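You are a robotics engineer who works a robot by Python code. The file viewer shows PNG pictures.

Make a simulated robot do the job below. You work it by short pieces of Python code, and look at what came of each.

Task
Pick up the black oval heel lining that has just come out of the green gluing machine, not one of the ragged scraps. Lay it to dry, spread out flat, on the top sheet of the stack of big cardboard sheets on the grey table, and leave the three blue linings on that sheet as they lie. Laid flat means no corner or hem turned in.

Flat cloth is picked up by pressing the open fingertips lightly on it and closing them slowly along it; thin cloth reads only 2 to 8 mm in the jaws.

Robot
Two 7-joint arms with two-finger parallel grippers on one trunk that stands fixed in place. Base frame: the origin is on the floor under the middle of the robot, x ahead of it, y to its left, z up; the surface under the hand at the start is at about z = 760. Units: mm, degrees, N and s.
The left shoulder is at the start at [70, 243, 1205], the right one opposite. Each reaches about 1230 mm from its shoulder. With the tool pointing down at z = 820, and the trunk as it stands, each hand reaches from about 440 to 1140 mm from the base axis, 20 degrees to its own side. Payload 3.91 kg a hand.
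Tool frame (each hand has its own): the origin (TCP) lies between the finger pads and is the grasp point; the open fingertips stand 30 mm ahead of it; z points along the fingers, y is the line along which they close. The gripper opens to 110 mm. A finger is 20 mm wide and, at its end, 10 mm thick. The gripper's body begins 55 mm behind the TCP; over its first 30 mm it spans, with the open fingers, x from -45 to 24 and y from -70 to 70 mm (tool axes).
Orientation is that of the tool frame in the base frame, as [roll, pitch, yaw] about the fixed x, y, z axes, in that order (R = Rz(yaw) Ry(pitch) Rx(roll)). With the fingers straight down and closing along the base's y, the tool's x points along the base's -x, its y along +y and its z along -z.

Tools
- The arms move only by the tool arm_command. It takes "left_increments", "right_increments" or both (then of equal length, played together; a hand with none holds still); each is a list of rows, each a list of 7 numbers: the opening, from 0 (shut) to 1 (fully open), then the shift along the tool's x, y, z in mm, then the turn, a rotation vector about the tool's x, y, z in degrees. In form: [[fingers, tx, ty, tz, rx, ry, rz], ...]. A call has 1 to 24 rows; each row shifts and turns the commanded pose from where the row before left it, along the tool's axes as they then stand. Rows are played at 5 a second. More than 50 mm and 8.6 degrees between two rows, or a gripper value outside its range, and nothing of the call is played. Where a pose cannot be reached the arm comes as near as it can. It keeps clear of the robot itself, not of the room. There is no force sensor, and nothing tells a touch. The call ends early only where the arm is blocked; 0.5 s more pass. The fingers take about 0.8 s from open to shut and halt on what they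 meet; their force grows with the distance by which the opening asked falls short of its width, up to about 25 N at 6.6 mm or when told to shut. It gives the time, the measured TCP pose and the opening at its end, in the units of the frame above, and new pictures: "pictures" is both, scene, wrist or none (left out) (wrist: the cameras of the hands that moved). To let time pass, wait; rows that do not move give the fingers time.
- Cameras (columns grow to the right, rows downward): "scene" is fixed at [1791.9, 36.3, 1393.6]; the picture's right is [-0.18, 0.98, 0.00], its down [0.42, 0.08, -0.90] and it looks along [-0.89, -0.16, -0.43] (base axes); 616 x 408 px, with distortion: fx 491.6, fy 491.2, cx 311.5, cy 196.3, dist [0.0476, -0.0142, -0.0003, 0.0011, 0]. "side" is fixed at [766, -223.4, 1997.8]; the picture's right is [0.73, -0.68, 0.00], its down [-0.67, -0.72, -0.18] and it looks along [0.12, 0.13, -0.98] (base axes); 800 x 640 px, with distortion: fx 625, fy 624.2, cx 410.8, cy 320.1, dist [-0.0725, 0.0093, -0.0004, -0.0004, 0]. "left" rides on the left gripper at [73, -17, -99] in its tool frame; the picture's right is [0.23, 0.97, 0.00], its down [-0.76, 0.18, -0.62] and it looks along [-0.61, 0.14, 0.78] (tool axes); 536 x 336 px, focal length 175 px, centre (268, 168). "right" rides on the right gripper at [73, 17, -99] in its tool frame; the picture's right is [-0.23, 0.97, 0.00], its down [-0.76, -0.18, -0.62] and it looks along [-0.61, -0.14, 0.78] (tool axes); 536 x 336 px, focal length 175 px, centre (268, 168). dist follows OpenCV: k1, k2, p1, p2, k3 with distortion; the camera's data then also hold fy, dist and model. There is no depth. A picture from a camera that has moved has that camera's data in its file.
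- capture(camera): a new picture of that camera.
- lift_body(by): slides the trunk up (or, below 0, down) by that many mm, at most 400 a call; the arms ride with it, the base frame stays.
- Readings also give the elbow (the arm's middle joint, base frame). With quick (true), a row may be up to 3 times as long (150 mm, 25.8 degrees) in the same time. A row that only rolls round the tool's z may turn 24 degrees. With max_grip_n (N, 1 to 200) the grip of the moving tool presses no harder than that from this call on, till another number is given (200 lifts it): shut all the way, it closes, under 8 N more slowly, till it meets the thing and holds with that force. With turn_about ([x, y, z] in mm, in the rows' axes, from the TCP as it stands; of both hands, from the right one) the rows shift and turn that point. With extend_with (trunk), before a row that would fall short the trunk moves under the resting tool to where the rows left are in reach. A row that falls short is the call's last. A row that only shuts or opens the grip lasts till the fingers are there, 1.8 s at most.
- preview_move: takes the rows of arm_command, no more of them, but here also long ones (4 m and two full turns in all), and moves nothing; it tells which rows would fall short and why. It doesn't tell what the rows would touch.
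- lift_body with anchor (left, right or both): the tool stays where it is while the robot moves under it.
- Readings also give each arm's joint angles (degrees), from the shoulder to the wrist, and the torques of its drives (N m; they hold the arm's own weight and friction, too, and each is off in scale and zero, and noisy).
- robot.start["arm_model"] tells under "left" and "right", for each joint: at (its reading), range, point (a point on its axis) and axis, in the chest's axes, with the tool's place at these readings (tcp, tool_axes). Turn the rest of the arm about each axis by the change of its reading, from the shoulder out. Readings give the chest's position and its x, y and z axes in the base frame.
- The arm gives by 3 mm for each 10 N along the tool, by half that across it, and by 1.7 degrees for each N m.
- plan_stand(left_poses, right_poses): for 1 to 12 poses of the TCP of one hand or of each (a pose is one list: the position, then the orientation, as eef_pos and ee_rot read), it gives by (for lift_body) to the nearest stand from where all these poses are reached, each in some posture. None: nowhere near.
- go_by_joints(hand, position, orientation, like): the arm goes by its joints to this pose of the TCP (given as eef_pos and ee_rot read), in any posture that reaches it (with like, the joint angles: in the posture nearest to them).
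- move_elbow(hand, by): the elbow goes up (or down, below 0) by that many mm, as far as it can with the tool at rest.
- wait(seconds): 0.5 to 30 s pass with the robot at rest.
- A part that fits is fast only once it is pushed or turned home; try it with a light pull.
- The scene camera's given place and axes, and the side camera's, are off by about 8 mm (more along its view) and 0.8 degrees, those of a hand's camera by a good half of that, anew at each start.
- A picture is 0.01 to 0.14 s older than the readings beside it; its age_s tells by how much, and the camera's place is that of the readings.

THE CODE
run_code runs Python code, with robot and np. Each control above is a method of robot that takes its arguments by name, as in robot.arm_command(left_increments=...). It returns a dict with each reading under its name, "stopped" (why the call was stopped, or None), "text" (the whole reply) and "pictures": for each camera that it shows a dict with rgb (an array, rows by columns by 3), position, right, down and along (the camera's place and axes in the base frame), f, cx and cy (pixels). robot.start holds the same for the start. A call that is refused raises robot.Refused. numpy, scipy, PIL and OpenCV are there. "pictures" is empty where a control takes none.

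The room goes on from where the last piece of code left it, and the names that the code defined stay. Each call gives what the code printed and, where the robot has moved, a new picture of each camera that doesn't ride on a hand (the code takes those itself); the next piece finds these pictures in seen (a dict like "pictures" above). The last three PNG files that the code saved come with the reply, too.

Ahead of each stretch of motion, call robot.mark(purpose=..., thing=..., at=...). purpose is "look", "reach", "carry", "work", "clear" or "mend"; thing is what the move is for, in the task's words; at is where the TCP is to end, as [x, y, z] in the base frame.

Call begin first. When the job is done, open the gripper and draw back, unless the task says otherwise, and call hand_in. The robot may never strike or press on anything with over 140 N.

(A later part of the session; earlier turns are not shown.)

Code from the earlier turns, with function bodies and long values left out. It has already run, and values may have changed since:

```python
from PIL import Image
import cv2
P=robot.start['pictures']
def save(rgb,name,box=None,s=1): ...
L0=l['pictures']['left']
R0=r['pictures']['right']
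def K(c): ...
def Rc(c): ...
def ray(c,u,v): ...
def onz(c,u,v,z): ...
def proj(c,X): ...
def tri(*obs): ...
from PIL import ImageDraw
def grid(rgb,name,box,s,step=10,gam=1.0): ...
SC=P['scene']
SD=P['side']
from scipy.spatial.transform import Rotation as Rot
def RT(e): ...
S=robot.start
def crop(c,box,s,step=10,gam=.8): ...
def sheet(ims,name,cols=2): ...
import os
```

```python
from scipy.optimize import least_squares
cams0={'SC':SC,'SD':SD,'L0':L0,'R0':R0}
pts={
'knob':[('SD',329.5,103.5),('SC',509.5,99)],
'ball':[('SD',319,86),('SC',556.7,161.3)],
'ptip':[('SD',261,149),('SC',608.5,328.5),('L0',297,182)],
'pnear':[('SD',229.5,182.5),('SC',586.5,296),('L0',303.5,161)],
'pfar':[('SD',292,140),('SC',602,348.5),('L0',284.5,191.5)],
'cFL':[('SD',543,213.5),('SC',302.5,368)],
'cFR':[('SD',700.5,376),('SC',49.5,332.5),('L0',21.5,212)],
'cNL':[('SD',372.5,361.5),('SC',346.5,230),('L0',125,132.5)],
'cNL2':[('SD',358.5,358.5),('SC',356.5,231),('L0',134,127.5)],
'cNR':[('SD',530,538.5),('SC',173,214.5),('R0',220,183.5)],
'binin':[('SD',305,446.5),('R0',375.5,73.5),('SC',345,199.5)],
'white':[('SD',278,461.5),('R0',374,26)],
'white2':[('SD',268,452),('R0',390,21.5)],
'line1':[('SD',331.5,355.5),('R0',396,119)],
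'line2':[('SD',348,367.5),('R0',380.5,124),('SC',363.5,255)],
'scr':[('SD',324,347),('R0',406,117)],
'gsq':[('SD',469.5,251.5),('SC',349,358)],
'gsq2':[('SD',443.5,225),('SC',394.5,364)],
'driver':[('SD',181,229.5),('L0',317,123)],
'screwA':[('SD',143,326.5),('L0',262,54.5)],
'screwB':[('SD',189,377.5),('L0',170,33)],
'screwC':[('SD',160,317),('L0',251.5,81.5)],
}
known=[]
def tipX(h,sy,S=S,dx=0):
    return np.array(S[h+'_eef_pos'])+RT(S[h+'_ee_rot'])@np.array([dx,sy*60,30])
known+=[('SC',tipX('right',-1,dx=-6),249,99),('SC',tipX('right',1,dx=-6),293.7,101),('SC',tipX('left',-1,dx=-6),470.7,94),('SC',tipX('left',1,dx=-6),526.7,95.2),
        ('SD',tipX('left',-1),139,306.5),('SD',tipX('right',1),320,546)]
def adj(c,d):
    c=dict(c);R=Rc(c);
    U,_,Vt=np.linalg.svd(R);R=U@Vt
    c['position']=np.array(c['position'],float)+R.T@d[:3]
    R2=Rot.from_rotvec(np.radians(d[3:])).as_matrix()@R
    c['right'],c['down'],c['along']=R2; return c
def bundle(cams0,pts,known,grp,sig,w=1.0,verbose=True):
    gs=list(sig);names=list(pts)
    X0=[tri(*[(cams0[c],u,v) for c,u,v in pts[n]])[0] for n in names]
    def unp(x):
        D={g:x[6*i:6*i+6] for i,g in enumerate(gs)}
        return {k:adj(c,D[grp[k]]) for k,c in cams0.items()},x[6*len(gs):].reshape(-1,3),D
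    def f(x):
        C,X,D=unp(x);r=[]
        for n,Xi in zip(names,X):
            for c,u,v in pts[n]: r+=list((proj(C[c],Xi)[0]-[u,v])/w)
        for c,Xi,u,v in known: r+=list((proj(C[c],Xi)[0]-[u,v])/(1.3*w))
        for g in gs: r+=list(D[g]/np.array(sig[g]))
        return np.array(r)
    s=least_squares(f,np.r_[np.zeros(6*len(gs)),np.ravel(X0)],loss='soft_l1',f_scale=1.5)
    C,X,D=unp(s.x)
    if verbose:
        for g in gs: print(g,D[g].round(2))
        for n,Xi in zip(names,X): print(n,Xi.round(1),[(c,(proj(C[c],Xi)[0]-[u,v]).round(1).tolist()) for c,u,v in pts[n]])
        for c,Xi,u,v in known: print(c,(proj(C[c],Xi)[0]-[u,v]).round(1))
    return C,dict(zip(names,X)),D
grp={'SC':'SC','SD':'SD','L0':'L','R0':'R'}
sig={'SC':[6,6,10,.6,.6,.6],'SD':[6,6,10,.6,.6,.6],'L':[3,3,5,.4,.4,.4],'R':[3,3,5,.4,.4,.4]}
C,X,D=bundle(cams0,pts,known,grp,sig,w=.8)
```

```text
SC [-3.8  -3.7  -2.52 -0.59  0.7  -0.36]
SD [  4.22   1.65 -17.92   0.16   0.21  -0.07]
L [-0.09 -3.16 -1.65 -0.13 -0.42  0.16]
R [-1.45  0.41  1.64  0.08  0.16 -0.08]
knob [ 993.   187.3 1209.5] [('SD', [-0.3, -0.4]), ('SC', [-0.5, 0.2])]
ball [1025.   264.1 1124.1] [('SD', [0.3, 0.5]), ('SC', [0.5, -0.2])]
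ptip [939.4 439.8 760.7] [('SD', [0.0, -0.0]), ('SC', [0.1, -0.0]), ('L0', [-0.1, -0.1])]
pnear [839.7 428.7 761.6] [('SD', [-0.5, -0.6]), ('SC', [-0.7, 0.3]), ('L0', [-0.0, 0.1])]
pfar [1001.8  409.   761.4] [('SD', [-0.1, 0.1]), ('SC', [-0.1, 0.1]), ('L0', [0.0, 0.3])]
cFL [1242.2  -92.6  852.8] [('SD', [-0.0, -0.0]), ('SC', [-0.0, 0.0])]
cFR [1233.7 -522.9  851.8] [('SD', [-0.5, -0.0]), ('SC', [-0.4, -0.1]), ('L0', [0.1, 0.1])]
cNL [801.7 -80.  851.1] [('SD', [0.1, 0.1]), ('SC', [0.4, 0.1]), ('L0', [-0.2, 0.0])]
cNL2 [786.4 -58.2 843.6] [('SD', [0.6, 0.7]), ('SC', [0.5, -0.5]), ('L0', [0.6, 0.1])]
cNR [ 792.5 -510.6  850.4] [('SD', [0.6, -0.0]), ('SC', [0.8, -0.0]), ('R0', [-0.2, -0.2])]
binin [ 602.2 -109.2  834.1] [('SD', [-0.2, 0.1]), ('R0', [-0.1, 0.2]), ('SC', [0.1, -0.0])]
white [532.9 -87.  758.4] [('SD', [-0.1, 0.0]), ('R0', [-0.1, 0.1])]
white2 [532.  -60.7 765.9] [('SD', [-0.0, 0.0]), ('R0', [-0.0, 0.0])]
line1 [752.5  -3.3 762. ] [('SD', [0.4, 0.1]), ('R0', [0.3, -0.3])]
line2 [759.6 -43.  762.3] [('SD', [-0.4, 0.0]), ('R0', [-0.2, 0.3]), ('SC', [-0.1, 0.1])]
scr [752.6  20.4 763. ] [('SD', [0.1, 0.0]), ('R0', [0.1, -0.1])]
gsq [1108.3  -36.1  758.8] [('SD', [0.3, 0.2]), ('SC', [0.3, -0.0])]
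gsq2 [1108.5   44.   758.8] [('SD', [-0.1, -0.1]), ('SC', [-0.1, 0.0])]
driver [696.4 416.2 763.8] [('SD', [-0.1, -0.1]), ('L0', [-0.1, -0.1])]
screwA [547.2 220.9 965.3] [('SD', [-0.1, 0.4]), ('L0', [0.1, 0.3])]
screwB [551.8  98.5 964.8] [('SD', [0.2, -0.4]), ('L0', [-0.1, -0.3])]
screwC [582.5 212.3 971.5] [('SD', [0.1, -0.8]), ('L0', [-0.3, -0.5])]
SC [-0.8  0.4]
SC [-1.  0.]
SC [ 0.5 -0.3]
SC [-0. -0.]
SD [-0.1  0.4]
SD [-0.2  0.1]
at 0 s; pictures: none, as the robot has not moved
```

```python
sc,sd,l0,r0=C['SC'],C['SD'],C['L0'],C['R0']
def topview(c,z,xr,yr,s=3,gam=.8):
    # image: up=+x, left=+y
    xs=np.arange(xr[1],xr[0],-1/s);ys=np.arange(yr[1],yr[0],-1/s)
    YY,XX=np.meshgrid(ys,xs);Pp=np.c_[XX.ravel(),YY.ravel(),np.full(XX.size,z)]
    Y=(Pp-c['position'])@Rc(c).T; xn=Y[:,0]/Y[:,2];yn=Y[:,1]/Y[:,2]
    d=np.array(c.get('dist',np.zeros(5)),float);r2=xn**2+yn**2;k=1+d[0]*r2+d[1]*r2**2
    u=(xn*k+2*d[2]*xn*yn+d[3]*(r2+2*xn**2))*c['f']+c['cx'];v=(yn*k+d[2]*(r2+2*yn**2)+2*d[3]*xn*yn)*c.get('fy',c['f'])+c['cy']
    u[Y[:,2]<=0]=-99
    a=cv2.remap(np.asarray(c['rgb']),u.reshape(XX.shape).astype(np.float32),v.reshape(XX.shape).astype(np.float32),cv2.INTER_CUBIC)
    im=Image.fromarray(((a/255.)**gam*255).astype(np.uint8));dr=ImageDraw.Draw(im)
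    st=20 if s>=2 else 50
    for x in range(int(xr[0]//st+1)*st,int(xr[1]),st):
        dr.text((0,(xr[1]-x)*s-5),str(x),fill=(255,255,0))
        for y in range(int(yr[0]//st+1)*st,int(yr[1]),st):
            px,py=(yr[1]-y)*s,(xr[1]-x)*s;dr.ellipse([px-1,py-1,px+1,py+1],fill=(255,255,0))
    for y in range(int(yr[0]//st+1)*st,int(yr[1]),st): dr.text(((yr[1]-y)*s-8,0),str(y),fill=(255,255,0))
    return im
print('ledge near corner',tri((sd,199.5,223),(l0,294.5,151)))
print('ledge far corner',tri((sd,307,130),(sc,579,295)))
ims=[]
for z in (860,870):
    ims+=[topview(c,z,(840,1060),(200,390),s=2.2) for c in (sd,sc,l0)]
sheet(ims,'a.png',3)
sheet([topview(sd,852,(740,1300),(-580,0),s=1.2),topview(sc,852,(740,1300),(-580,0),s=1.2)],'b.png')
```

```text
ledge near corner (array([737.7, 343.8, 878.9]), [1.8, 1.8])
ledge far corner (array([1015.4,  344.6,  879.9]), [0.3, 0.3])
at 0 s; pictures: a.png, b.png
```

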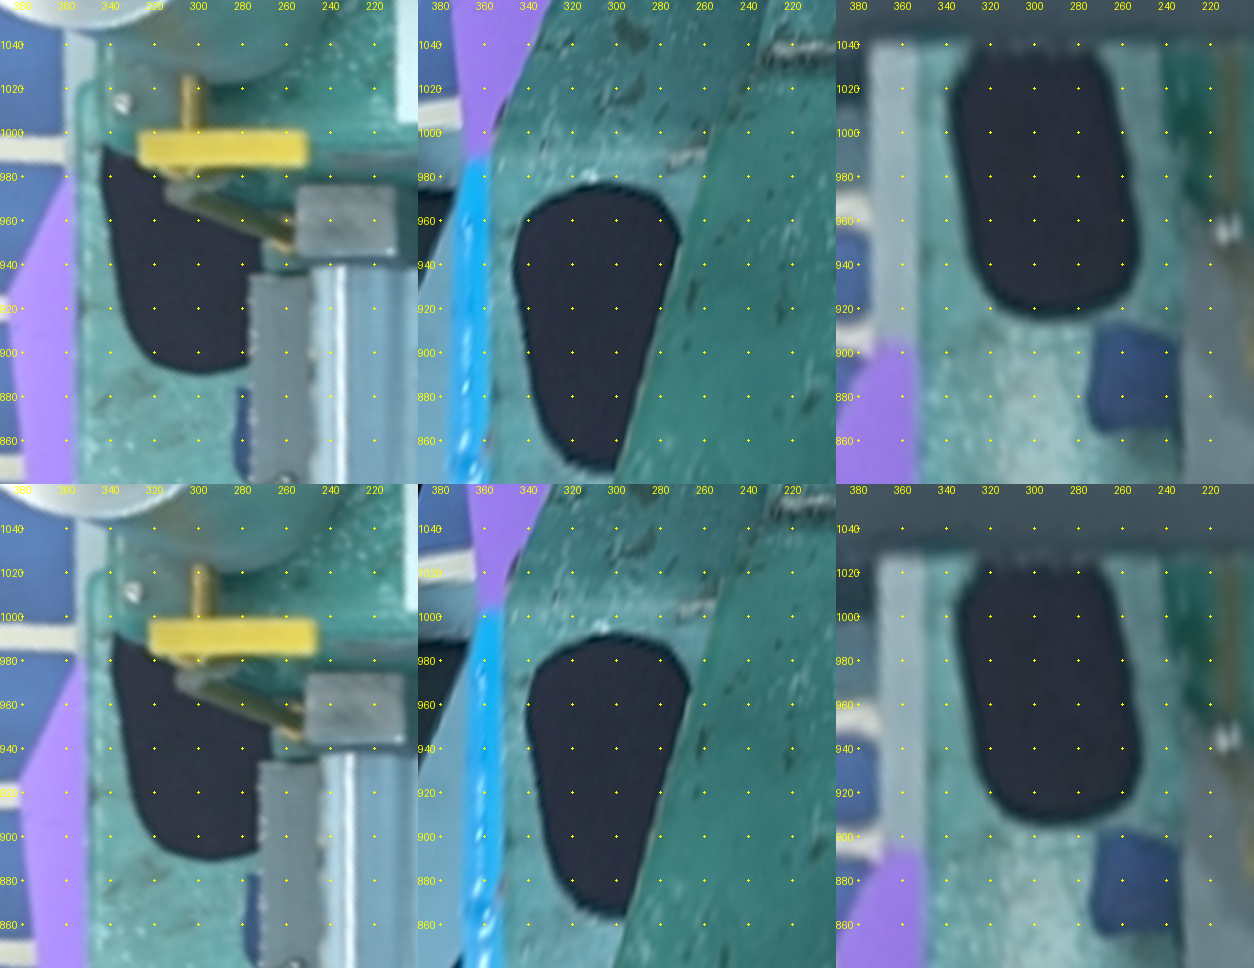

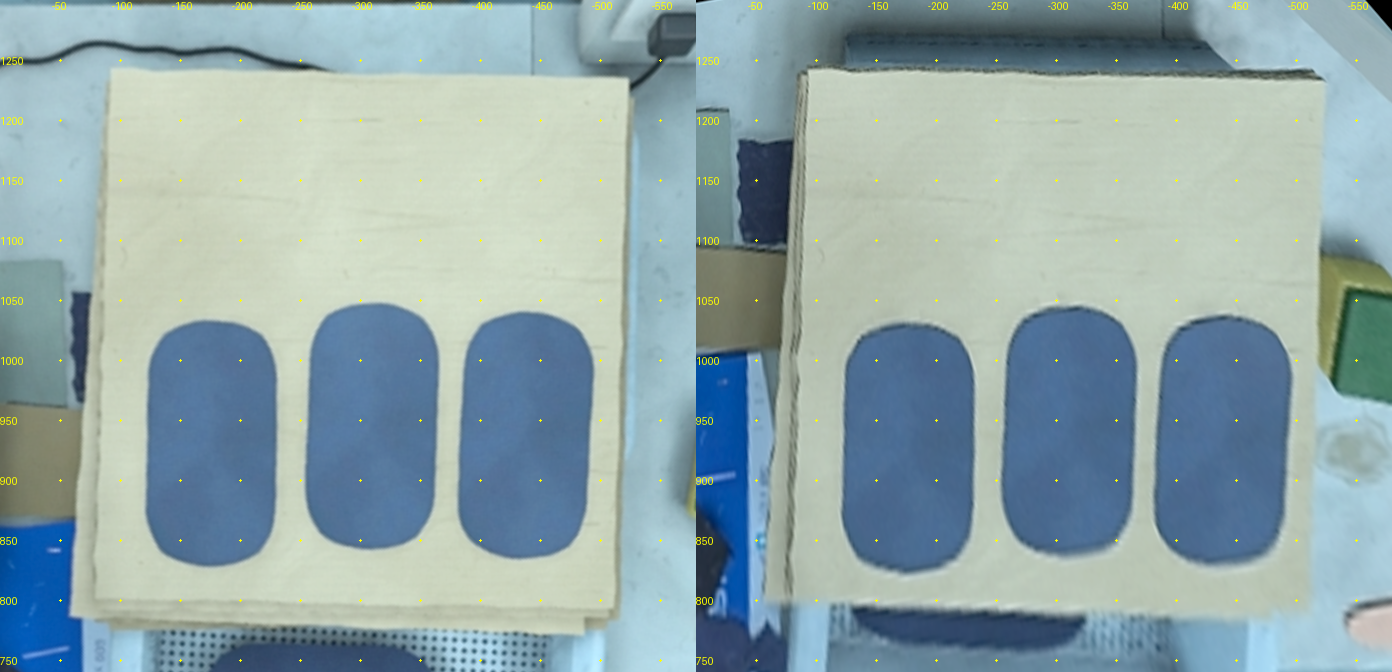

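```python
ims=[]
for z in (880,885):
    ims+=[topview(c,z,(840,1060),(200,390),s=2.2) for c in (sd,sc,l0)]
sheet(ims,'a.png',3)
grid(SC['rgb'],'b.png',(380,90,580,240),6,gam=.8)
grid(SD['rgb'],'c.png',(290,60,450,270),5.5,gam=.8)
```

```text
at 0 s; pictures: a.png, b.png, c.png
```

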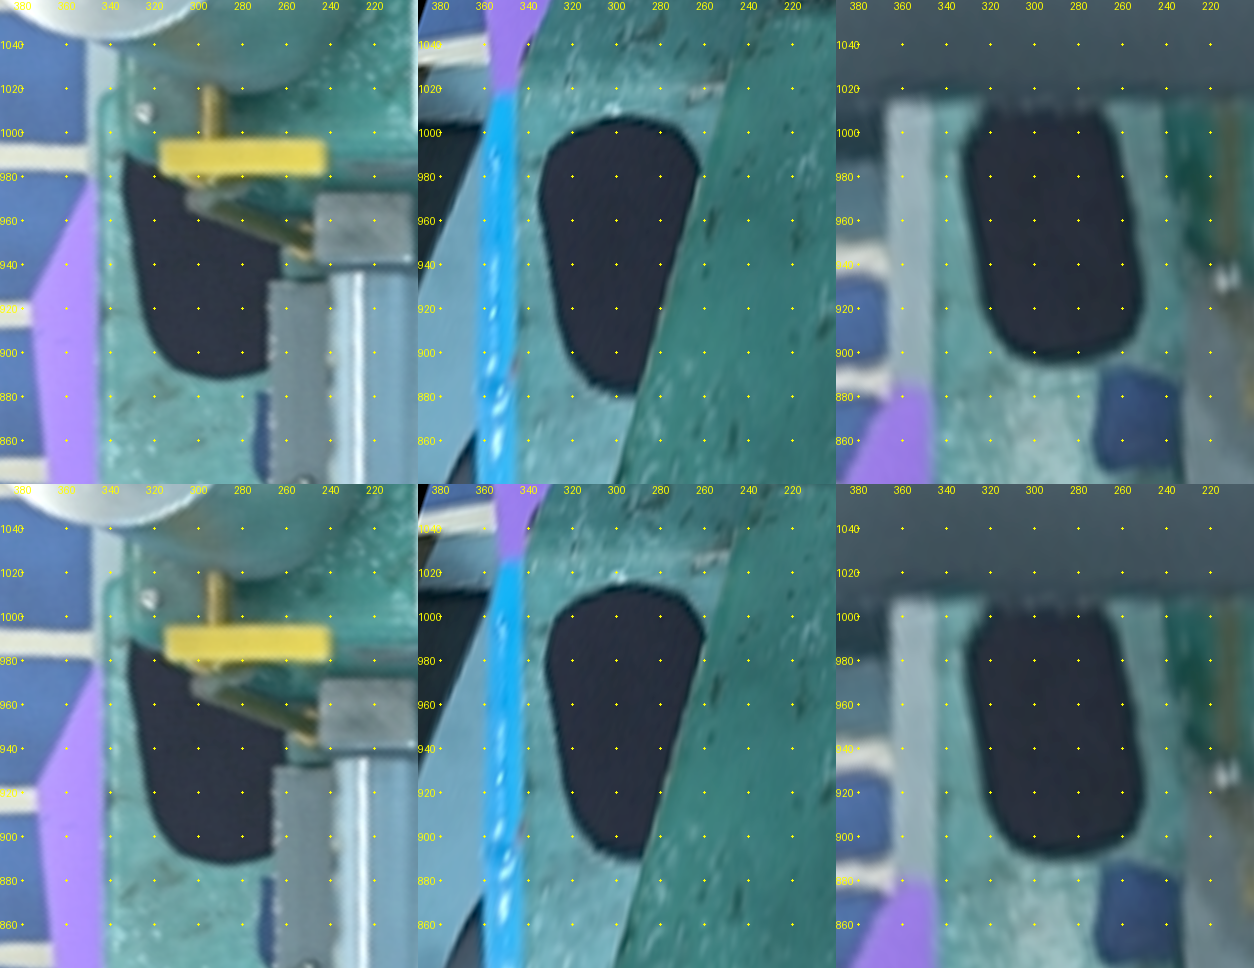

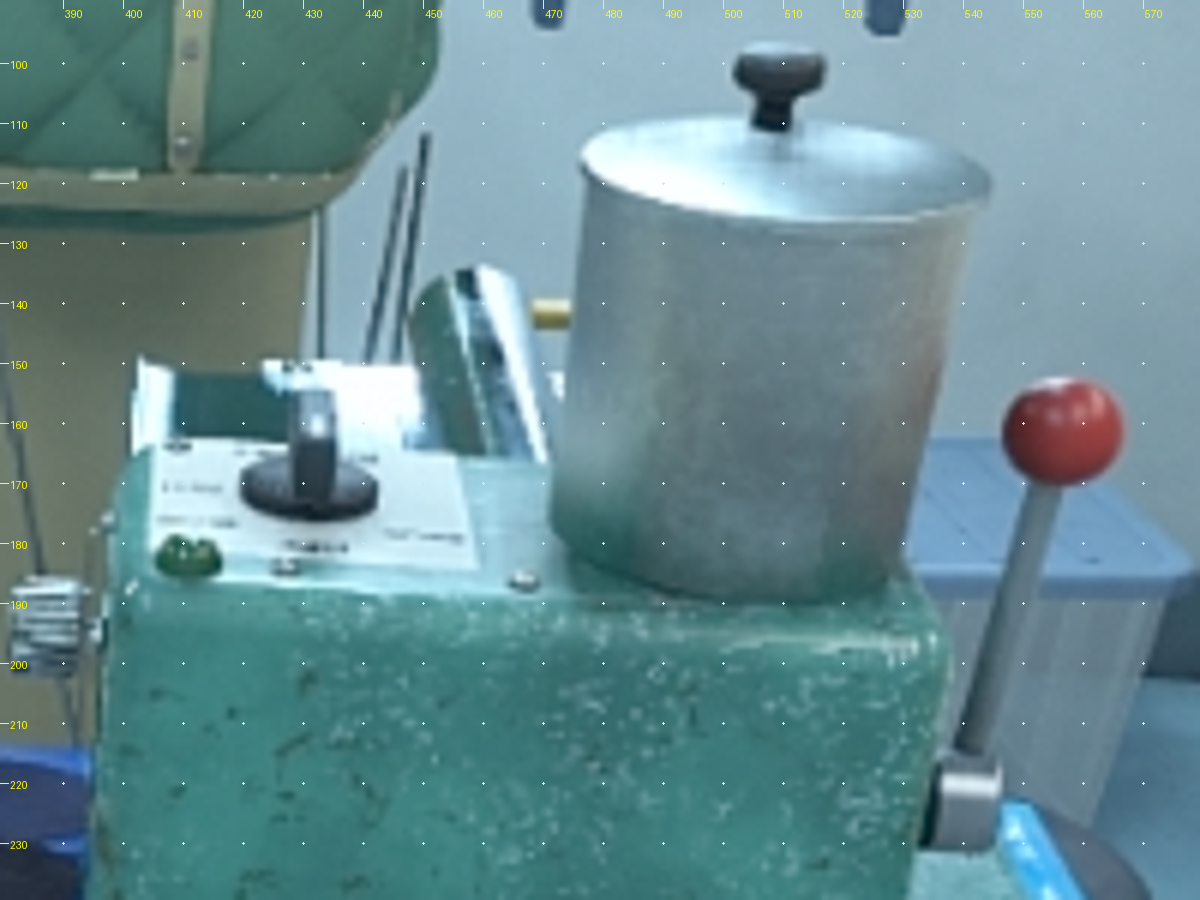

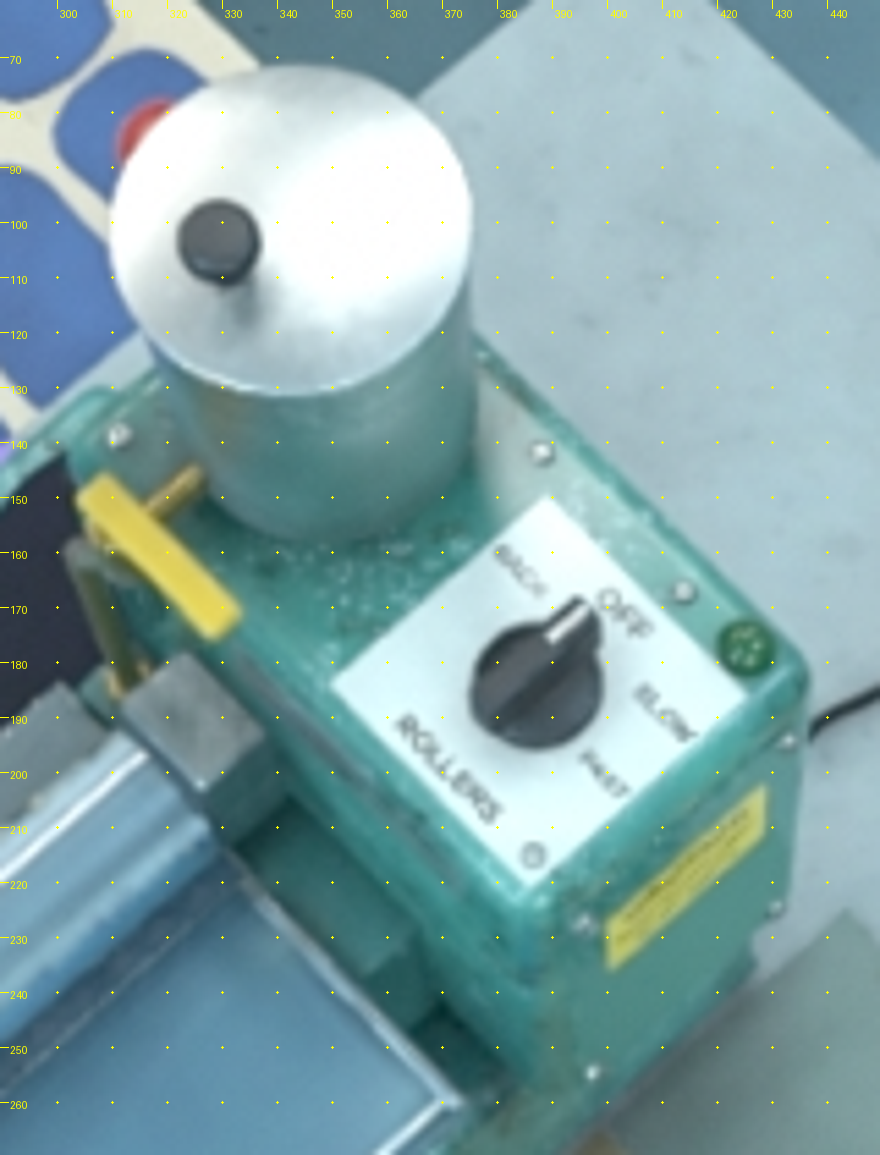

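```python
print('plate corner',tri((sd,350,184),(sc,455.5,165.5)))
print('plate far',tri((sd,389,149.5),(sc,459,184.5)))
print('lamp',tri((sd,425,177.5),(sc,411,180.5)))
print('tap',tri((sd,331,173),(sc,468,141)))
print('lid',tri((sd,342,101.5),(sc,510.5,118)))
print('scr screw',tri((sd,269,220),(l0,241.5,150.5)))
print('housing left',onz(sc,537,195,1065).round(), onz(sd,301,141,1065).round())
print('scraper edge',onz(sd,300,184,972).round(),onz(sd,230,245,972).round(),onz(l0,247,154,972).round())
print('tray',tri((sd,186,386),(l0,160,18)) )
def Rtool(az,tilt):
    # az: horizontal direction (deg) to which the fingers lean, tilt from straight down; camera on the trailing side
    d=np.array([np.cos(np.radians(az)),np.sin(np.radians(az)),0]);t=np.radians(tilt)
    z=d*np.sin(t)+np.array([0,0,-1])*np.cos(t)
    y=np.cross([0,0,1],d); x=np.cross(y,z)
    return np.c_[x,y,z]
def eul(R): return Rot.from_matrix(R).as_euler('xyz',degrees=True)
print(Rtool(0,0).round(2))
def rel(p0,R0_,p1,R1,g):
    return [float(g)]+list(map(float,R0_.T@(np.array(p1)-p0)))+list(map(float,Rot.from_matrix(R0_.T@R1).as_rotvec(degrees=True)))
p0=np.array(S['left_eef_pos']);Rs=RT(S['left_ee_rot'])
Rg=Rtool(-84,22)
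pg=np.array([920,287,884.])-Rg[:,2]*30+[0,0,3]
print(robot.preview_move(left_increments=[rel(p0,Rs,pg+[0,30,150],Rg,.4),rel(pg+[0,30,150],Rg,pg,Rg,.4)])['text'])
for az,t in [(-20,20),(-20,25),(-20,30),(-20,35),(-10,30),(-10,35)]:
    Rp=Rtool(az,t);pp=np.array([1085,-225,854.])-Rp[:,2]*30+[0,0,4]
    m=np.array([800,0,1160.])
    print(az,t,robot.preview_move(left_increments=[rel(p0,Rs,m,Rp,.4),rel(m,Rp,pp,Rp,.4)])['text'])
```

```text
plate corner (array([ 959.1,  124.2, 1083.2]), [0.4, 0.4])
plate far (array([1044. ,  124.4, 1083.7]), [0.4, 0.4])
lamp (array([1051.7,   49.1, 1088.6]), [0.3, 0.3])
tap (array([ 941.6,  142.1, 1123. ]), [0.1, 0.1])
lid (array([1015.1,  189.2, 1185.8]), [0.4, 0.4])
scr screw (array([821.9, 239.2, 839.3]), [34.4, 34.4])
housing left [1023.  246. 1065.] [ 955.  243. 1065.]
scraper edge [917. 227. 972.] [753. 226. 972.] [712. 227. 972.]
tray (array([539. ,  89.5, 968.4]), [0.1, 0.1])
[[-1.  0.  0.]
 [ 0.  1.  0.]
 [ 0.  0. -1.]]
every row is in reach
-20 20 left hand would fall short: row 2 (row 2: the arm is stretched; short by 10.0 mm and 0.0 degrees; the last pose is in reach with the trunk moved by -100.0 mm; with extend_with the robot looks for a place from which the rows are in reach)
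-20 25 every row is in reach
-20 30 every row is in reach
-20 35 every row is in reach
-10 30 every row is in reach
-10 35 every row is in reach
at 0 s; pictures: scene, side
```

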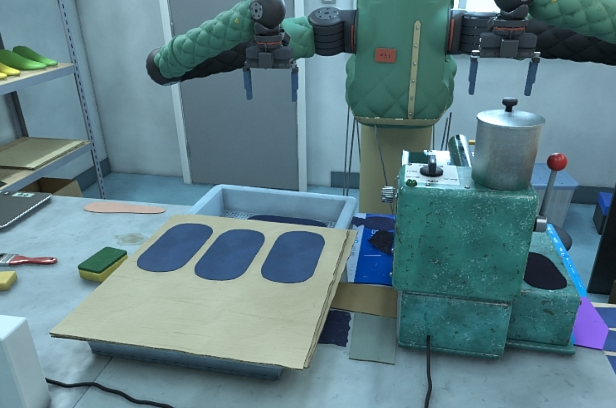

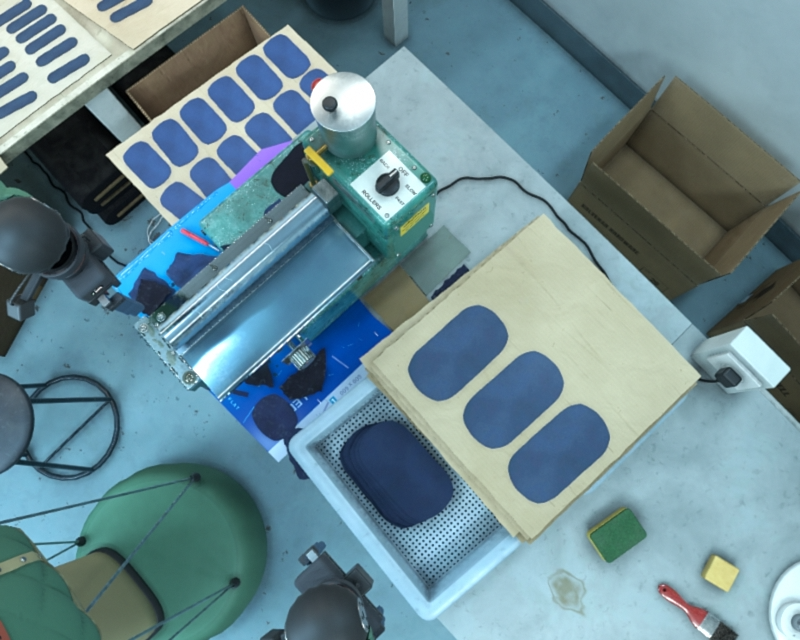

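```python
from scipy.spatial.transform import Slerp
cmd={'p':np.array(S['left_eef_pos'],float),'R':RT(S['left_ee_rot']),'g':1.0}
def bez(ps,s):
    ps=[np.array(p,float) for p in ps]
    while len(ps)>1: ps=[a*(1-s)+b*s for a,b in zip(ps,ps[1:])]
    return ps[0]
def slerp(Ra,Rb,s): return Ra@Rot.from_rotvec(Rot.from_matrix(Ra.T@Rb).as_rotvec()*s).as_matrix()
def ease(t,a=.25):
    v=1/(1-a)
    return v*t*t/(2*a) if t<a else (1-v*(1-t)**2/(2*a) if t>1-a else v*(t-a/2))
def mkrows(poses):
    rows=[];p,R=cmd['p'],cmd['R']
    for p1,R1,g in poses:
        rows.append(rel(p,R,p1,R1,g));p,R=np.array(p1,float),R1
    a=np.array(rows);print('rows',len(rows),'max step',np.linalg.norm(a[:,1:4],axis=1).max().round(1),np.linalg.norm(a[:,4:],axis=1).max().round(1))
    return rows
def play(poses,**kw):
    global last
    rows=mkrows(poses)
    last=robot.arm_command(left_increments=rows,**kw)
    cmd['p'],cmd['R'],cmd['g']=np.array(poses[-1][0],float),poses[-1][1],poses[-1][2]
    print('stopped',last['stopped'],'t',last['clock'],'pos',last['left_eef_pos'],'err',(np.array(last['left_eef_pos'])-cmd['p']).round(1),
      'rot err',Rot.from_matrix(RT(last['left_ee_rot'])@cmd['R'].T).as_rotvec(degrees=True).round(2),'gap',last['left_finger_gap'])
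    print('q',last['left_joint angles'],'tau',last['left_joint torques'],'elbow',last['left_elbow'],'chest',last['chest position'])
    return last
Rg=Rtool(-84,22)
def tcp_for(contact,R): return np.array(contact,float)-R@np.array([8,0,30.])
ppre=tcp_for([921,289,884+45],Rg)+[0,8,0]
N=15;poses=[]
for i in range(1,N+1):
    s=ease(i/N)
    poses.append((bez([cmd['p'],[740,320,1140],ppre+[-10,30,110],ppre],s),slerp(cmd['R'],Rg,min(1,s*1.08)),1+(.4-1)*min(1,s*1.3)))
for p,R,g in poses: print(p.round(),round(g,2))
print(robot.preview_move(left_increments=mkrows(poses))['text'])
robot.mark(purpose='reach',thing='black oval heel lining',at=[float(v) for v in tcp_for([921,289,884],Rg)])
r1=play(poses,pictures='both')
L1=r1['pictures']['left'];save(L1['rgb'],'a.png',s=2.4)
```

```text
[ 601.  242. 1157.] 0.99
[ 616.  250. 1155.] 0.96
[ 642.  263. 1150.] 0.92
[ 679.  278. 1142.] 0.85
[ 718.  291. 1131.] 0.78
[ 756.  301. 1118.] 0.71
[ 792.  309. 1102.] 0.64
[ 825.  314. 1084.] 0.58
[ 854.  316. 1064.] 0.51
[ 879.  316. 1042.] 0.44
[ 899.  313. 1018.] 0.4
[912. 309. 994.] 0.4
[918. 305. 975.] 0.4
[920. 302. 964.] 0.4
[921. 301. 960.] 0.4
rows 15 max step 42.7 8.3
every row is in reach
rows 15 max step 42.7 8.3
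stopped None t 4.1 pos [917.4, 302.1, 961.0] err [-3.2  1.3  1.2] rot err [ 0.42 -0.14  0.17] gap 44.0
q [73.3, 45.7, -69.6, 80.5, 93.8, -82.1, -52.3] tau [62.8, 9.92, 24.93, 7.22, 0.74, 0.05, 0.19] elbow [457.3, 609.3, 1101.1] chest [10.7, -0.7, 1204.9]
at 4 s; pictures: scene, side, a.png
```

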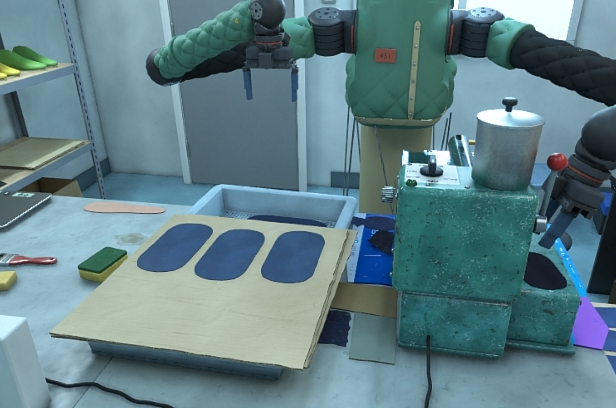

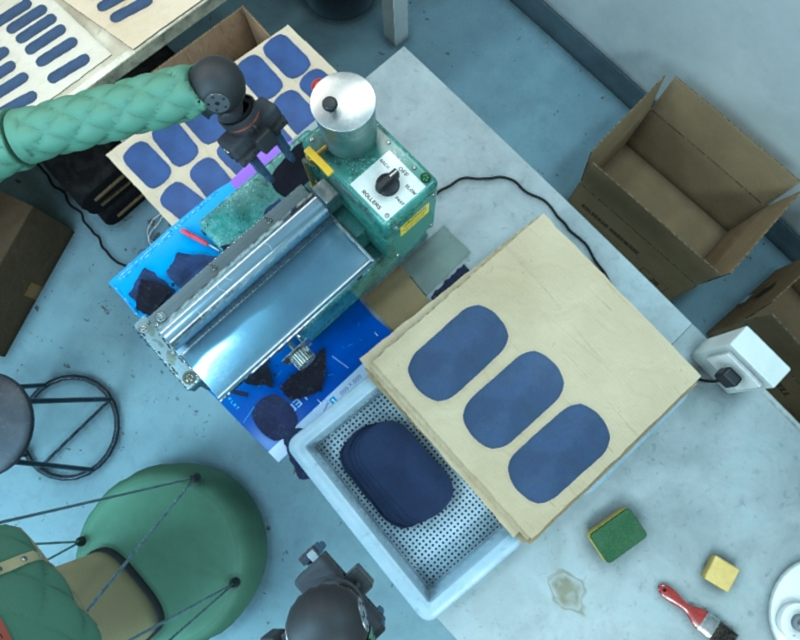

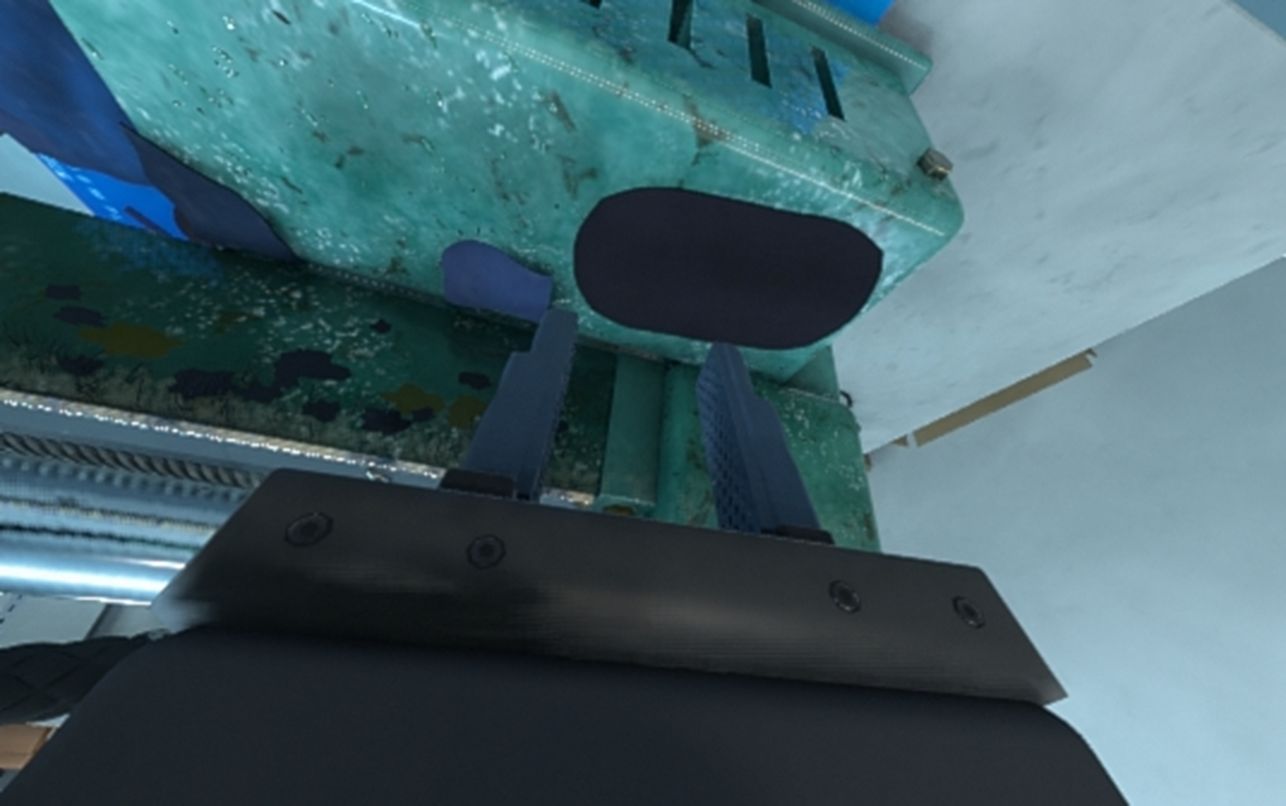

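```python
l1=adj(L1,D['L'])
print(L1['position'],l1['position'])
ims=[]
for z in (880,885):
    ims+=[topview(c,z,(840,1060),(200,390),s=2.2,gam=.6) for c in (sd,sc,l1)]
sheet(ims,'a.png',3)
grid(L1['rgb'],'b.png',(170,40,410,230),5,gam=.55)
sheet([crop(seen['scene'],(510,170,616,310),6),crop(seen['side'],(220,100,326,240),6)],'c.png');os.remove('_t.png')
```

```text
[ 889.4  403.9 1025.2] [ 888.21503513  406.6881257  1023.31614251]
at 4 s; pictures: a.png, b.png, c.png
```

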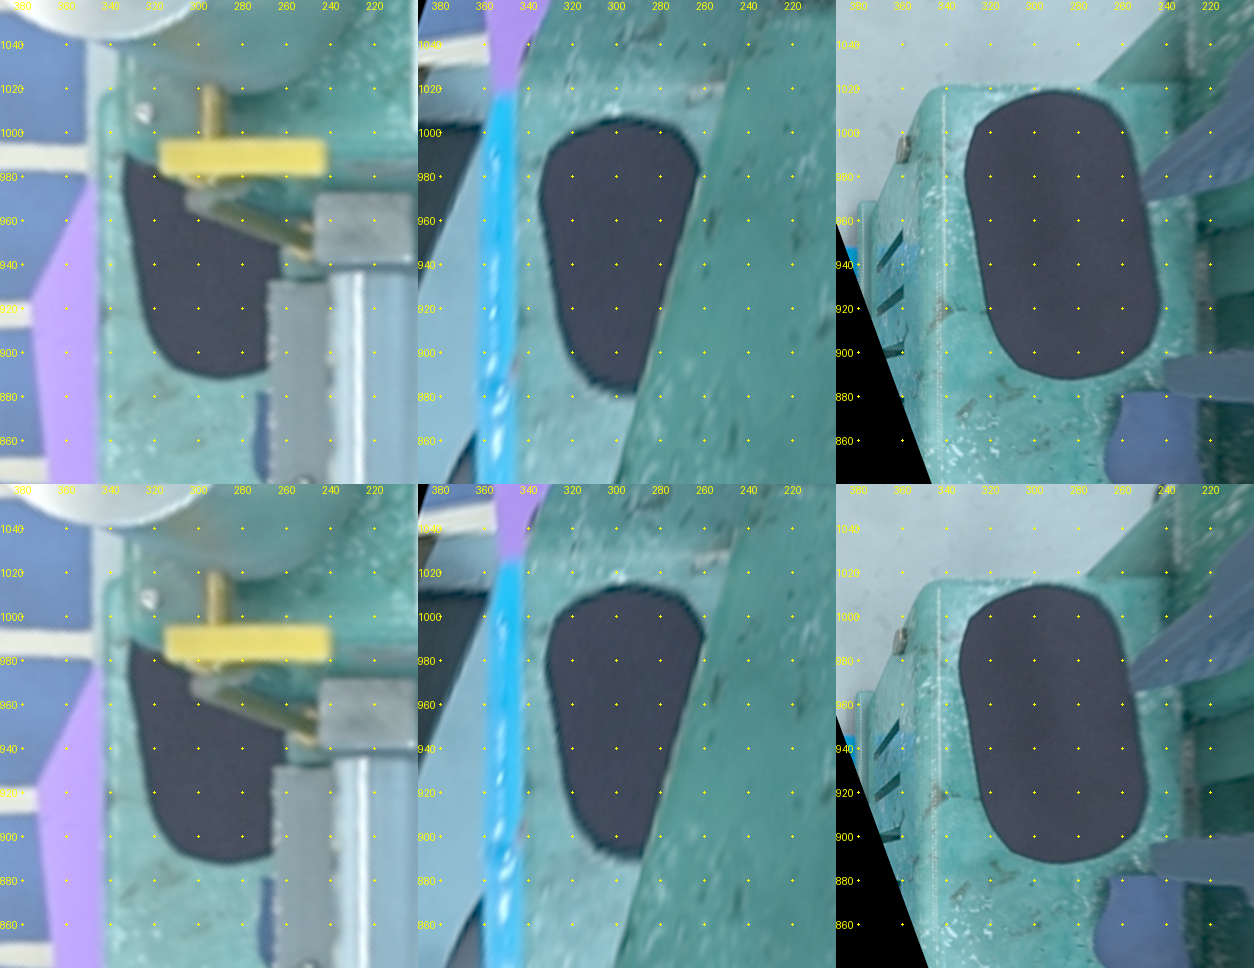

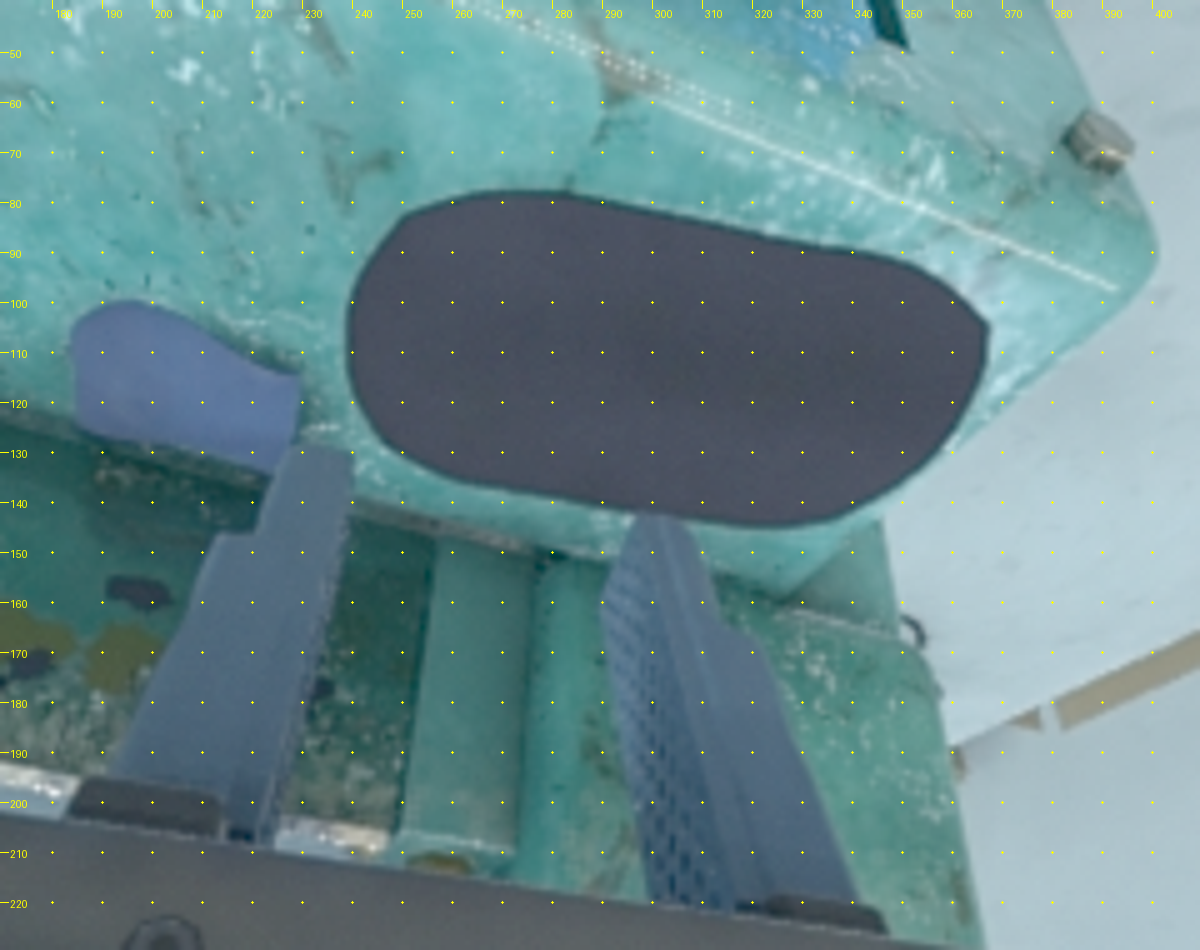

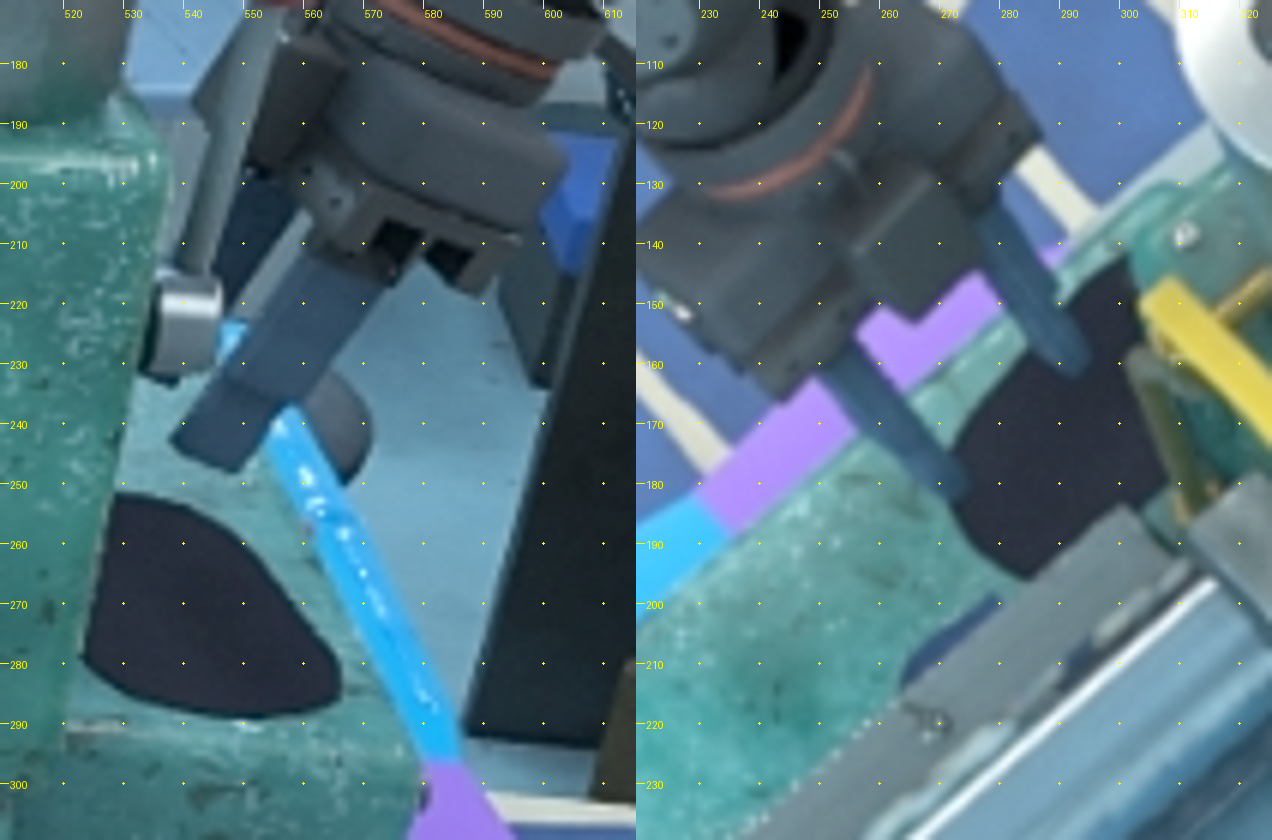

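```python
def sync(r):
    cmd['p']=np.array(r['left_eef_pos'],float);cmd['R']=RT(r['left_ee_rot'])
sync(r1)
for sx in (-10,10):
    Xc=cmd['p']+cmd['R']@np.array([sx,32,30]);print(sx,Xc.round(1),proj(sc,Xc).round(1))
for sy in (-32,-22,22,32):
    Xc=cmd['p']+cmd['R']@np.array([10,sy,30]);print(sy,Xc.round(1),proj(l1,Xc).round(1),proj(L1,Xc).round(1),proj(sd,Xc).round(1))
Rg=Rtool(-83.5,22)
def tcp_for(contact,R): return np.array(contact,float)-R@np.array([9.5,0,29.7])
pg=tcp_for([924,290,883.3],Rg);print(pg)
pa=cmd['p'].copy();Ra=cmd['R'].copy()
poses=[(bez([pa,pg+[0,1,22],pg],s),slerp(Ra,Rg,min(1,1.5*s)),.4) for s in (.1,.3,.52,.72,.86,.95,1)]
robot.mark(purpose='reach',thing='black oval heel lining',at=[float(v) for v in pg])
r2=play(poses,pictures='both')
L2=r2['pictures']['left'];grid(L2['rgb'],'a.png',(160,60,420,240),4.5,gam=.55)
sheet([crop(r2['pictures']['scene'],(510,190,616,310),6),crop(r2['pictures']['side'],(220,110,326,230),6)],'c.png');os.remove('_t.png')
```

```text
-10 [951.5 285.3 936.9] [[538.9 244.5]]
10 [949.5 303.8 929.5] [[548.9 248.3]]
-32 [885.9 296.9 929.3] [[230.1 128.7]] [[230.7 123.9]] [[266.9 178.4]]
-22 [895.8 298.  929.4] [[242.7 131.4]] [[243.5 126.6]] [[270.6 174.5]]
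22 [939.6 302.7 929.5] [[295.2 142.6]] [[296.7 137.9]] [[286.6 157.8]]
32 [949.5 303.8 929.5] [[306.5 145. ]] [[308.2 140.4]] [[290.3 154. ]]
[923.73764372 292.30267154 914.39612312]
rows 7 max step 10.8 0.2
stopped None t 6.0 pos [925.3, 293.8, 918.1] err [1.6 1.5 3.7] rot err [-0.09 -0.1   0.04] gap 44.0
q [71.0, 44.3, -70.4, 78.6, 92.8, -79.1, -53.2] tau [55.89, 10.54, 18.65, 4.44, -0.15, -0.29, 0.15] elbow [464.8, 594.5, 1082.8] chest [10.2, 0.1, 1206.1]
Traceback (most recent call last):
  File "code11", line 17, in <module>
    sheet([crop(r2['pictures']['scene'],(510,190,616,310),6),crop(r2['pictures']['side'],(220,110,326,230),6)],'c.png');os.remove('_t.png')
                                                                  ~~~~~~~~~~~~~~^^^^^^^^
KeyError: 'side'
at 6 s; pictures: scene, side, a.png, _t.png
```

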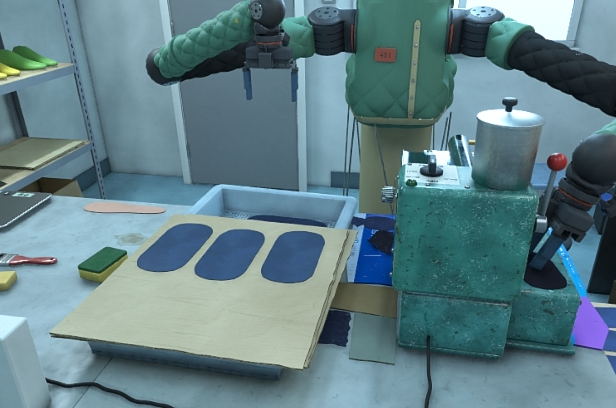

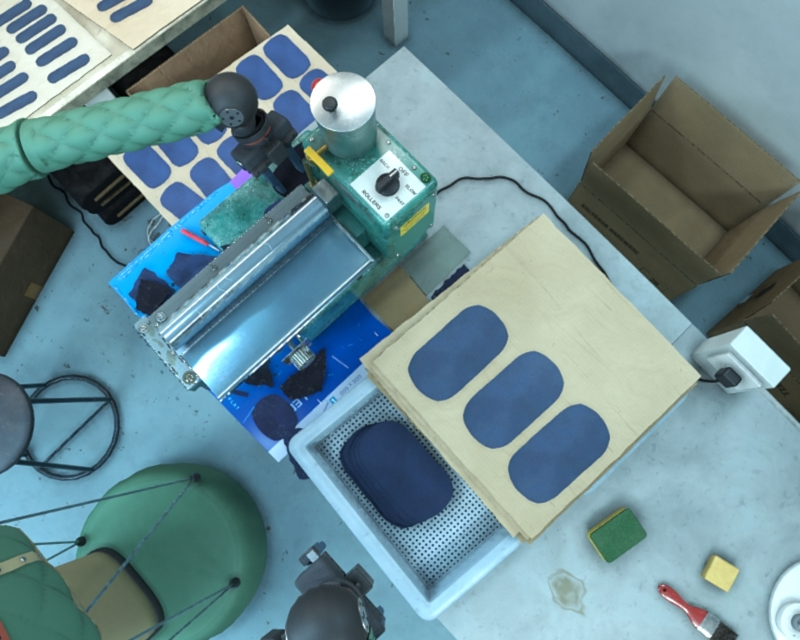

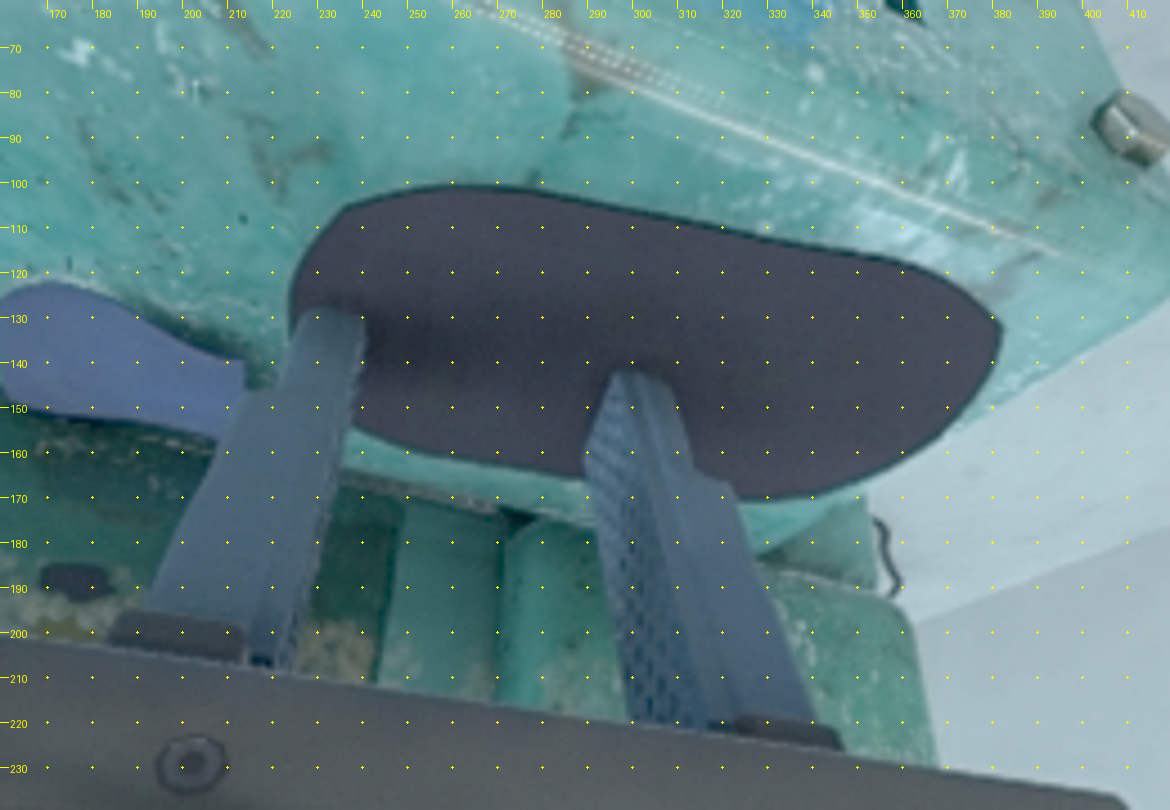

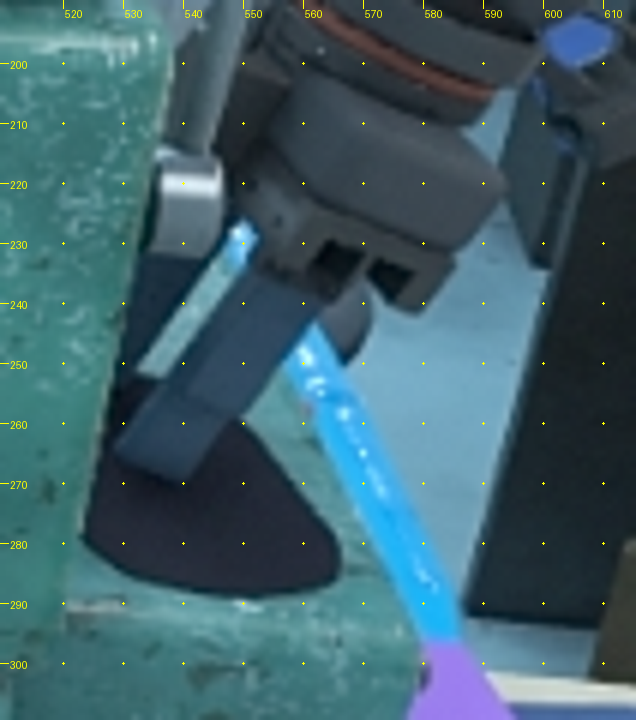

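```python
if os.path.exists('_t.png'): os.remove('_t.png')
def crop(c,box,s,step=10,gam=.8):
    grid(c['rgb'],'_t.png',box,s,step,gam); im=Image.open('_t.png').copy(); os.remove('_t.png'); return im
AM=S['arm_model']['left']
def fk(q,r):
    A=np.array(r['chest axes'],float).T; c=np.array(r['chest position'],float)
    R=np.eye(3);t=np.zeros(3);ps=[];ax=[]
    for i in range(7):
        p=np.array(AM['point'][i]);a=np.array(AM['axis'][i]);a=a/np.linalg.norm(a)
        ps.append(c+A@(R@p+t));ax.append(A@R@a)
        Ri=Rot.from_rotvec(a*np.radians(q[i]-AM['at'][i])).as_matrix()
        t=R@(p-Ri@p)+t;R=R@Ri
    return np.array(ps),np.array(ax),c+A@(R@np.array(AM['tcp'])+t)
def Jt(r):
    ps,ax,tcp=fk(r['left_joint angles'],r)
    tip=tcp+RT(r['left_ee_rot'])@np.array([9.5,0,30])
    return np.array([np.cross(a,(tip-p)/1000) for p,a in zip(ps,ax)]),tcp
J,t=Jt(r2);print(t.round(1));print(J.round(2))
dt=np.array(r2['left_joint torques'])-np.array(r1['left_joint torques']);print(dt)
print('F est',np.linalg.lstsq(J,-dt,rcond=None)[0].round(1))
def contour(c,box,thr=None):
    a=np.asarray(c['rgb']).astype(np.float32);g=cv2.resize(a[...,1],None,fx=4,fy=4,interpolation=cv2.INTER_CUBIC)
    m=np.zeros(g.shape,np.uint8);x0,y0,x1,y1=[4*b for b in box];m[y0:y1,x0:x1]=g[y0:y1,x0:x1]<thr
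    cs=cv2.findContours(m,cv2.RETR_EXTERNAL,cv2.CHAIN_APPROX_NONE)[0];k=max(cs,key=cv2.contourArea)[:,0]
    return (k+.5)/4-.5
print(L1['rgb'][110,300],L1['rgb'][70,300],L2['rgb'][120,300],L2['rgb'][95,300])
c1=contour(L1,(235,72,372,147),70);c2=contour(L2,(220,95,386,175),70)
c1=c1[(c1[:,1]<138)|(c1[:,0]>312)];c1=c1[~((c1[:,0]<245)&(c1[:,1]>124))]
c2=c2[((c2[:,1]<125)|(c2[:,0]>330))]
from scipy.spatial import cKDTree
l2=adj(L2,D['L'])
for z in range(880,892):
    A=np.array([onz(l1,u,v,z)[:2] for u,v in c1]);B=np.array([onz(l2,u,v,z)[:2] for u,v in c2[::4]])
    d=cKDTree(A).query(B)[0];print(z,np.median(d).round(2),d.mean().round(2))
```

```text
[917.5 294.2 926.6]
[[ 0.31 -0.    0.85]
 [-0.05  0.9   0.02]
 [ 0.21 -0.01  0.56]
 [-0.25 -0.46  0.13]
 [-0.11 -0.18  0.06]
 [ 0.19 -0.1   0.05]
 [-0.01 -0.    0.  ]]
[-6.91  0.62 -6.28 -2.78 -0.89 -0.34 -0.04]
F est [-2.7 -1.1 10.1]
[23 27 38] [ 57 130 132] [20 25 33] [ 42 102 103]
880 1.14 1.82
881 0.96 1.63
882 0.78 1.44
883 0.65 1.25
884 0.49 1.07
885 0.35 0.9
886 0.23 0.76
887 0.25 0.68
888 0.39 0.66
889 0.53 0.65
890 0.63 0.66
891 0.71 0.68
at 6 s; pictures: none, as the robot has not moved
```

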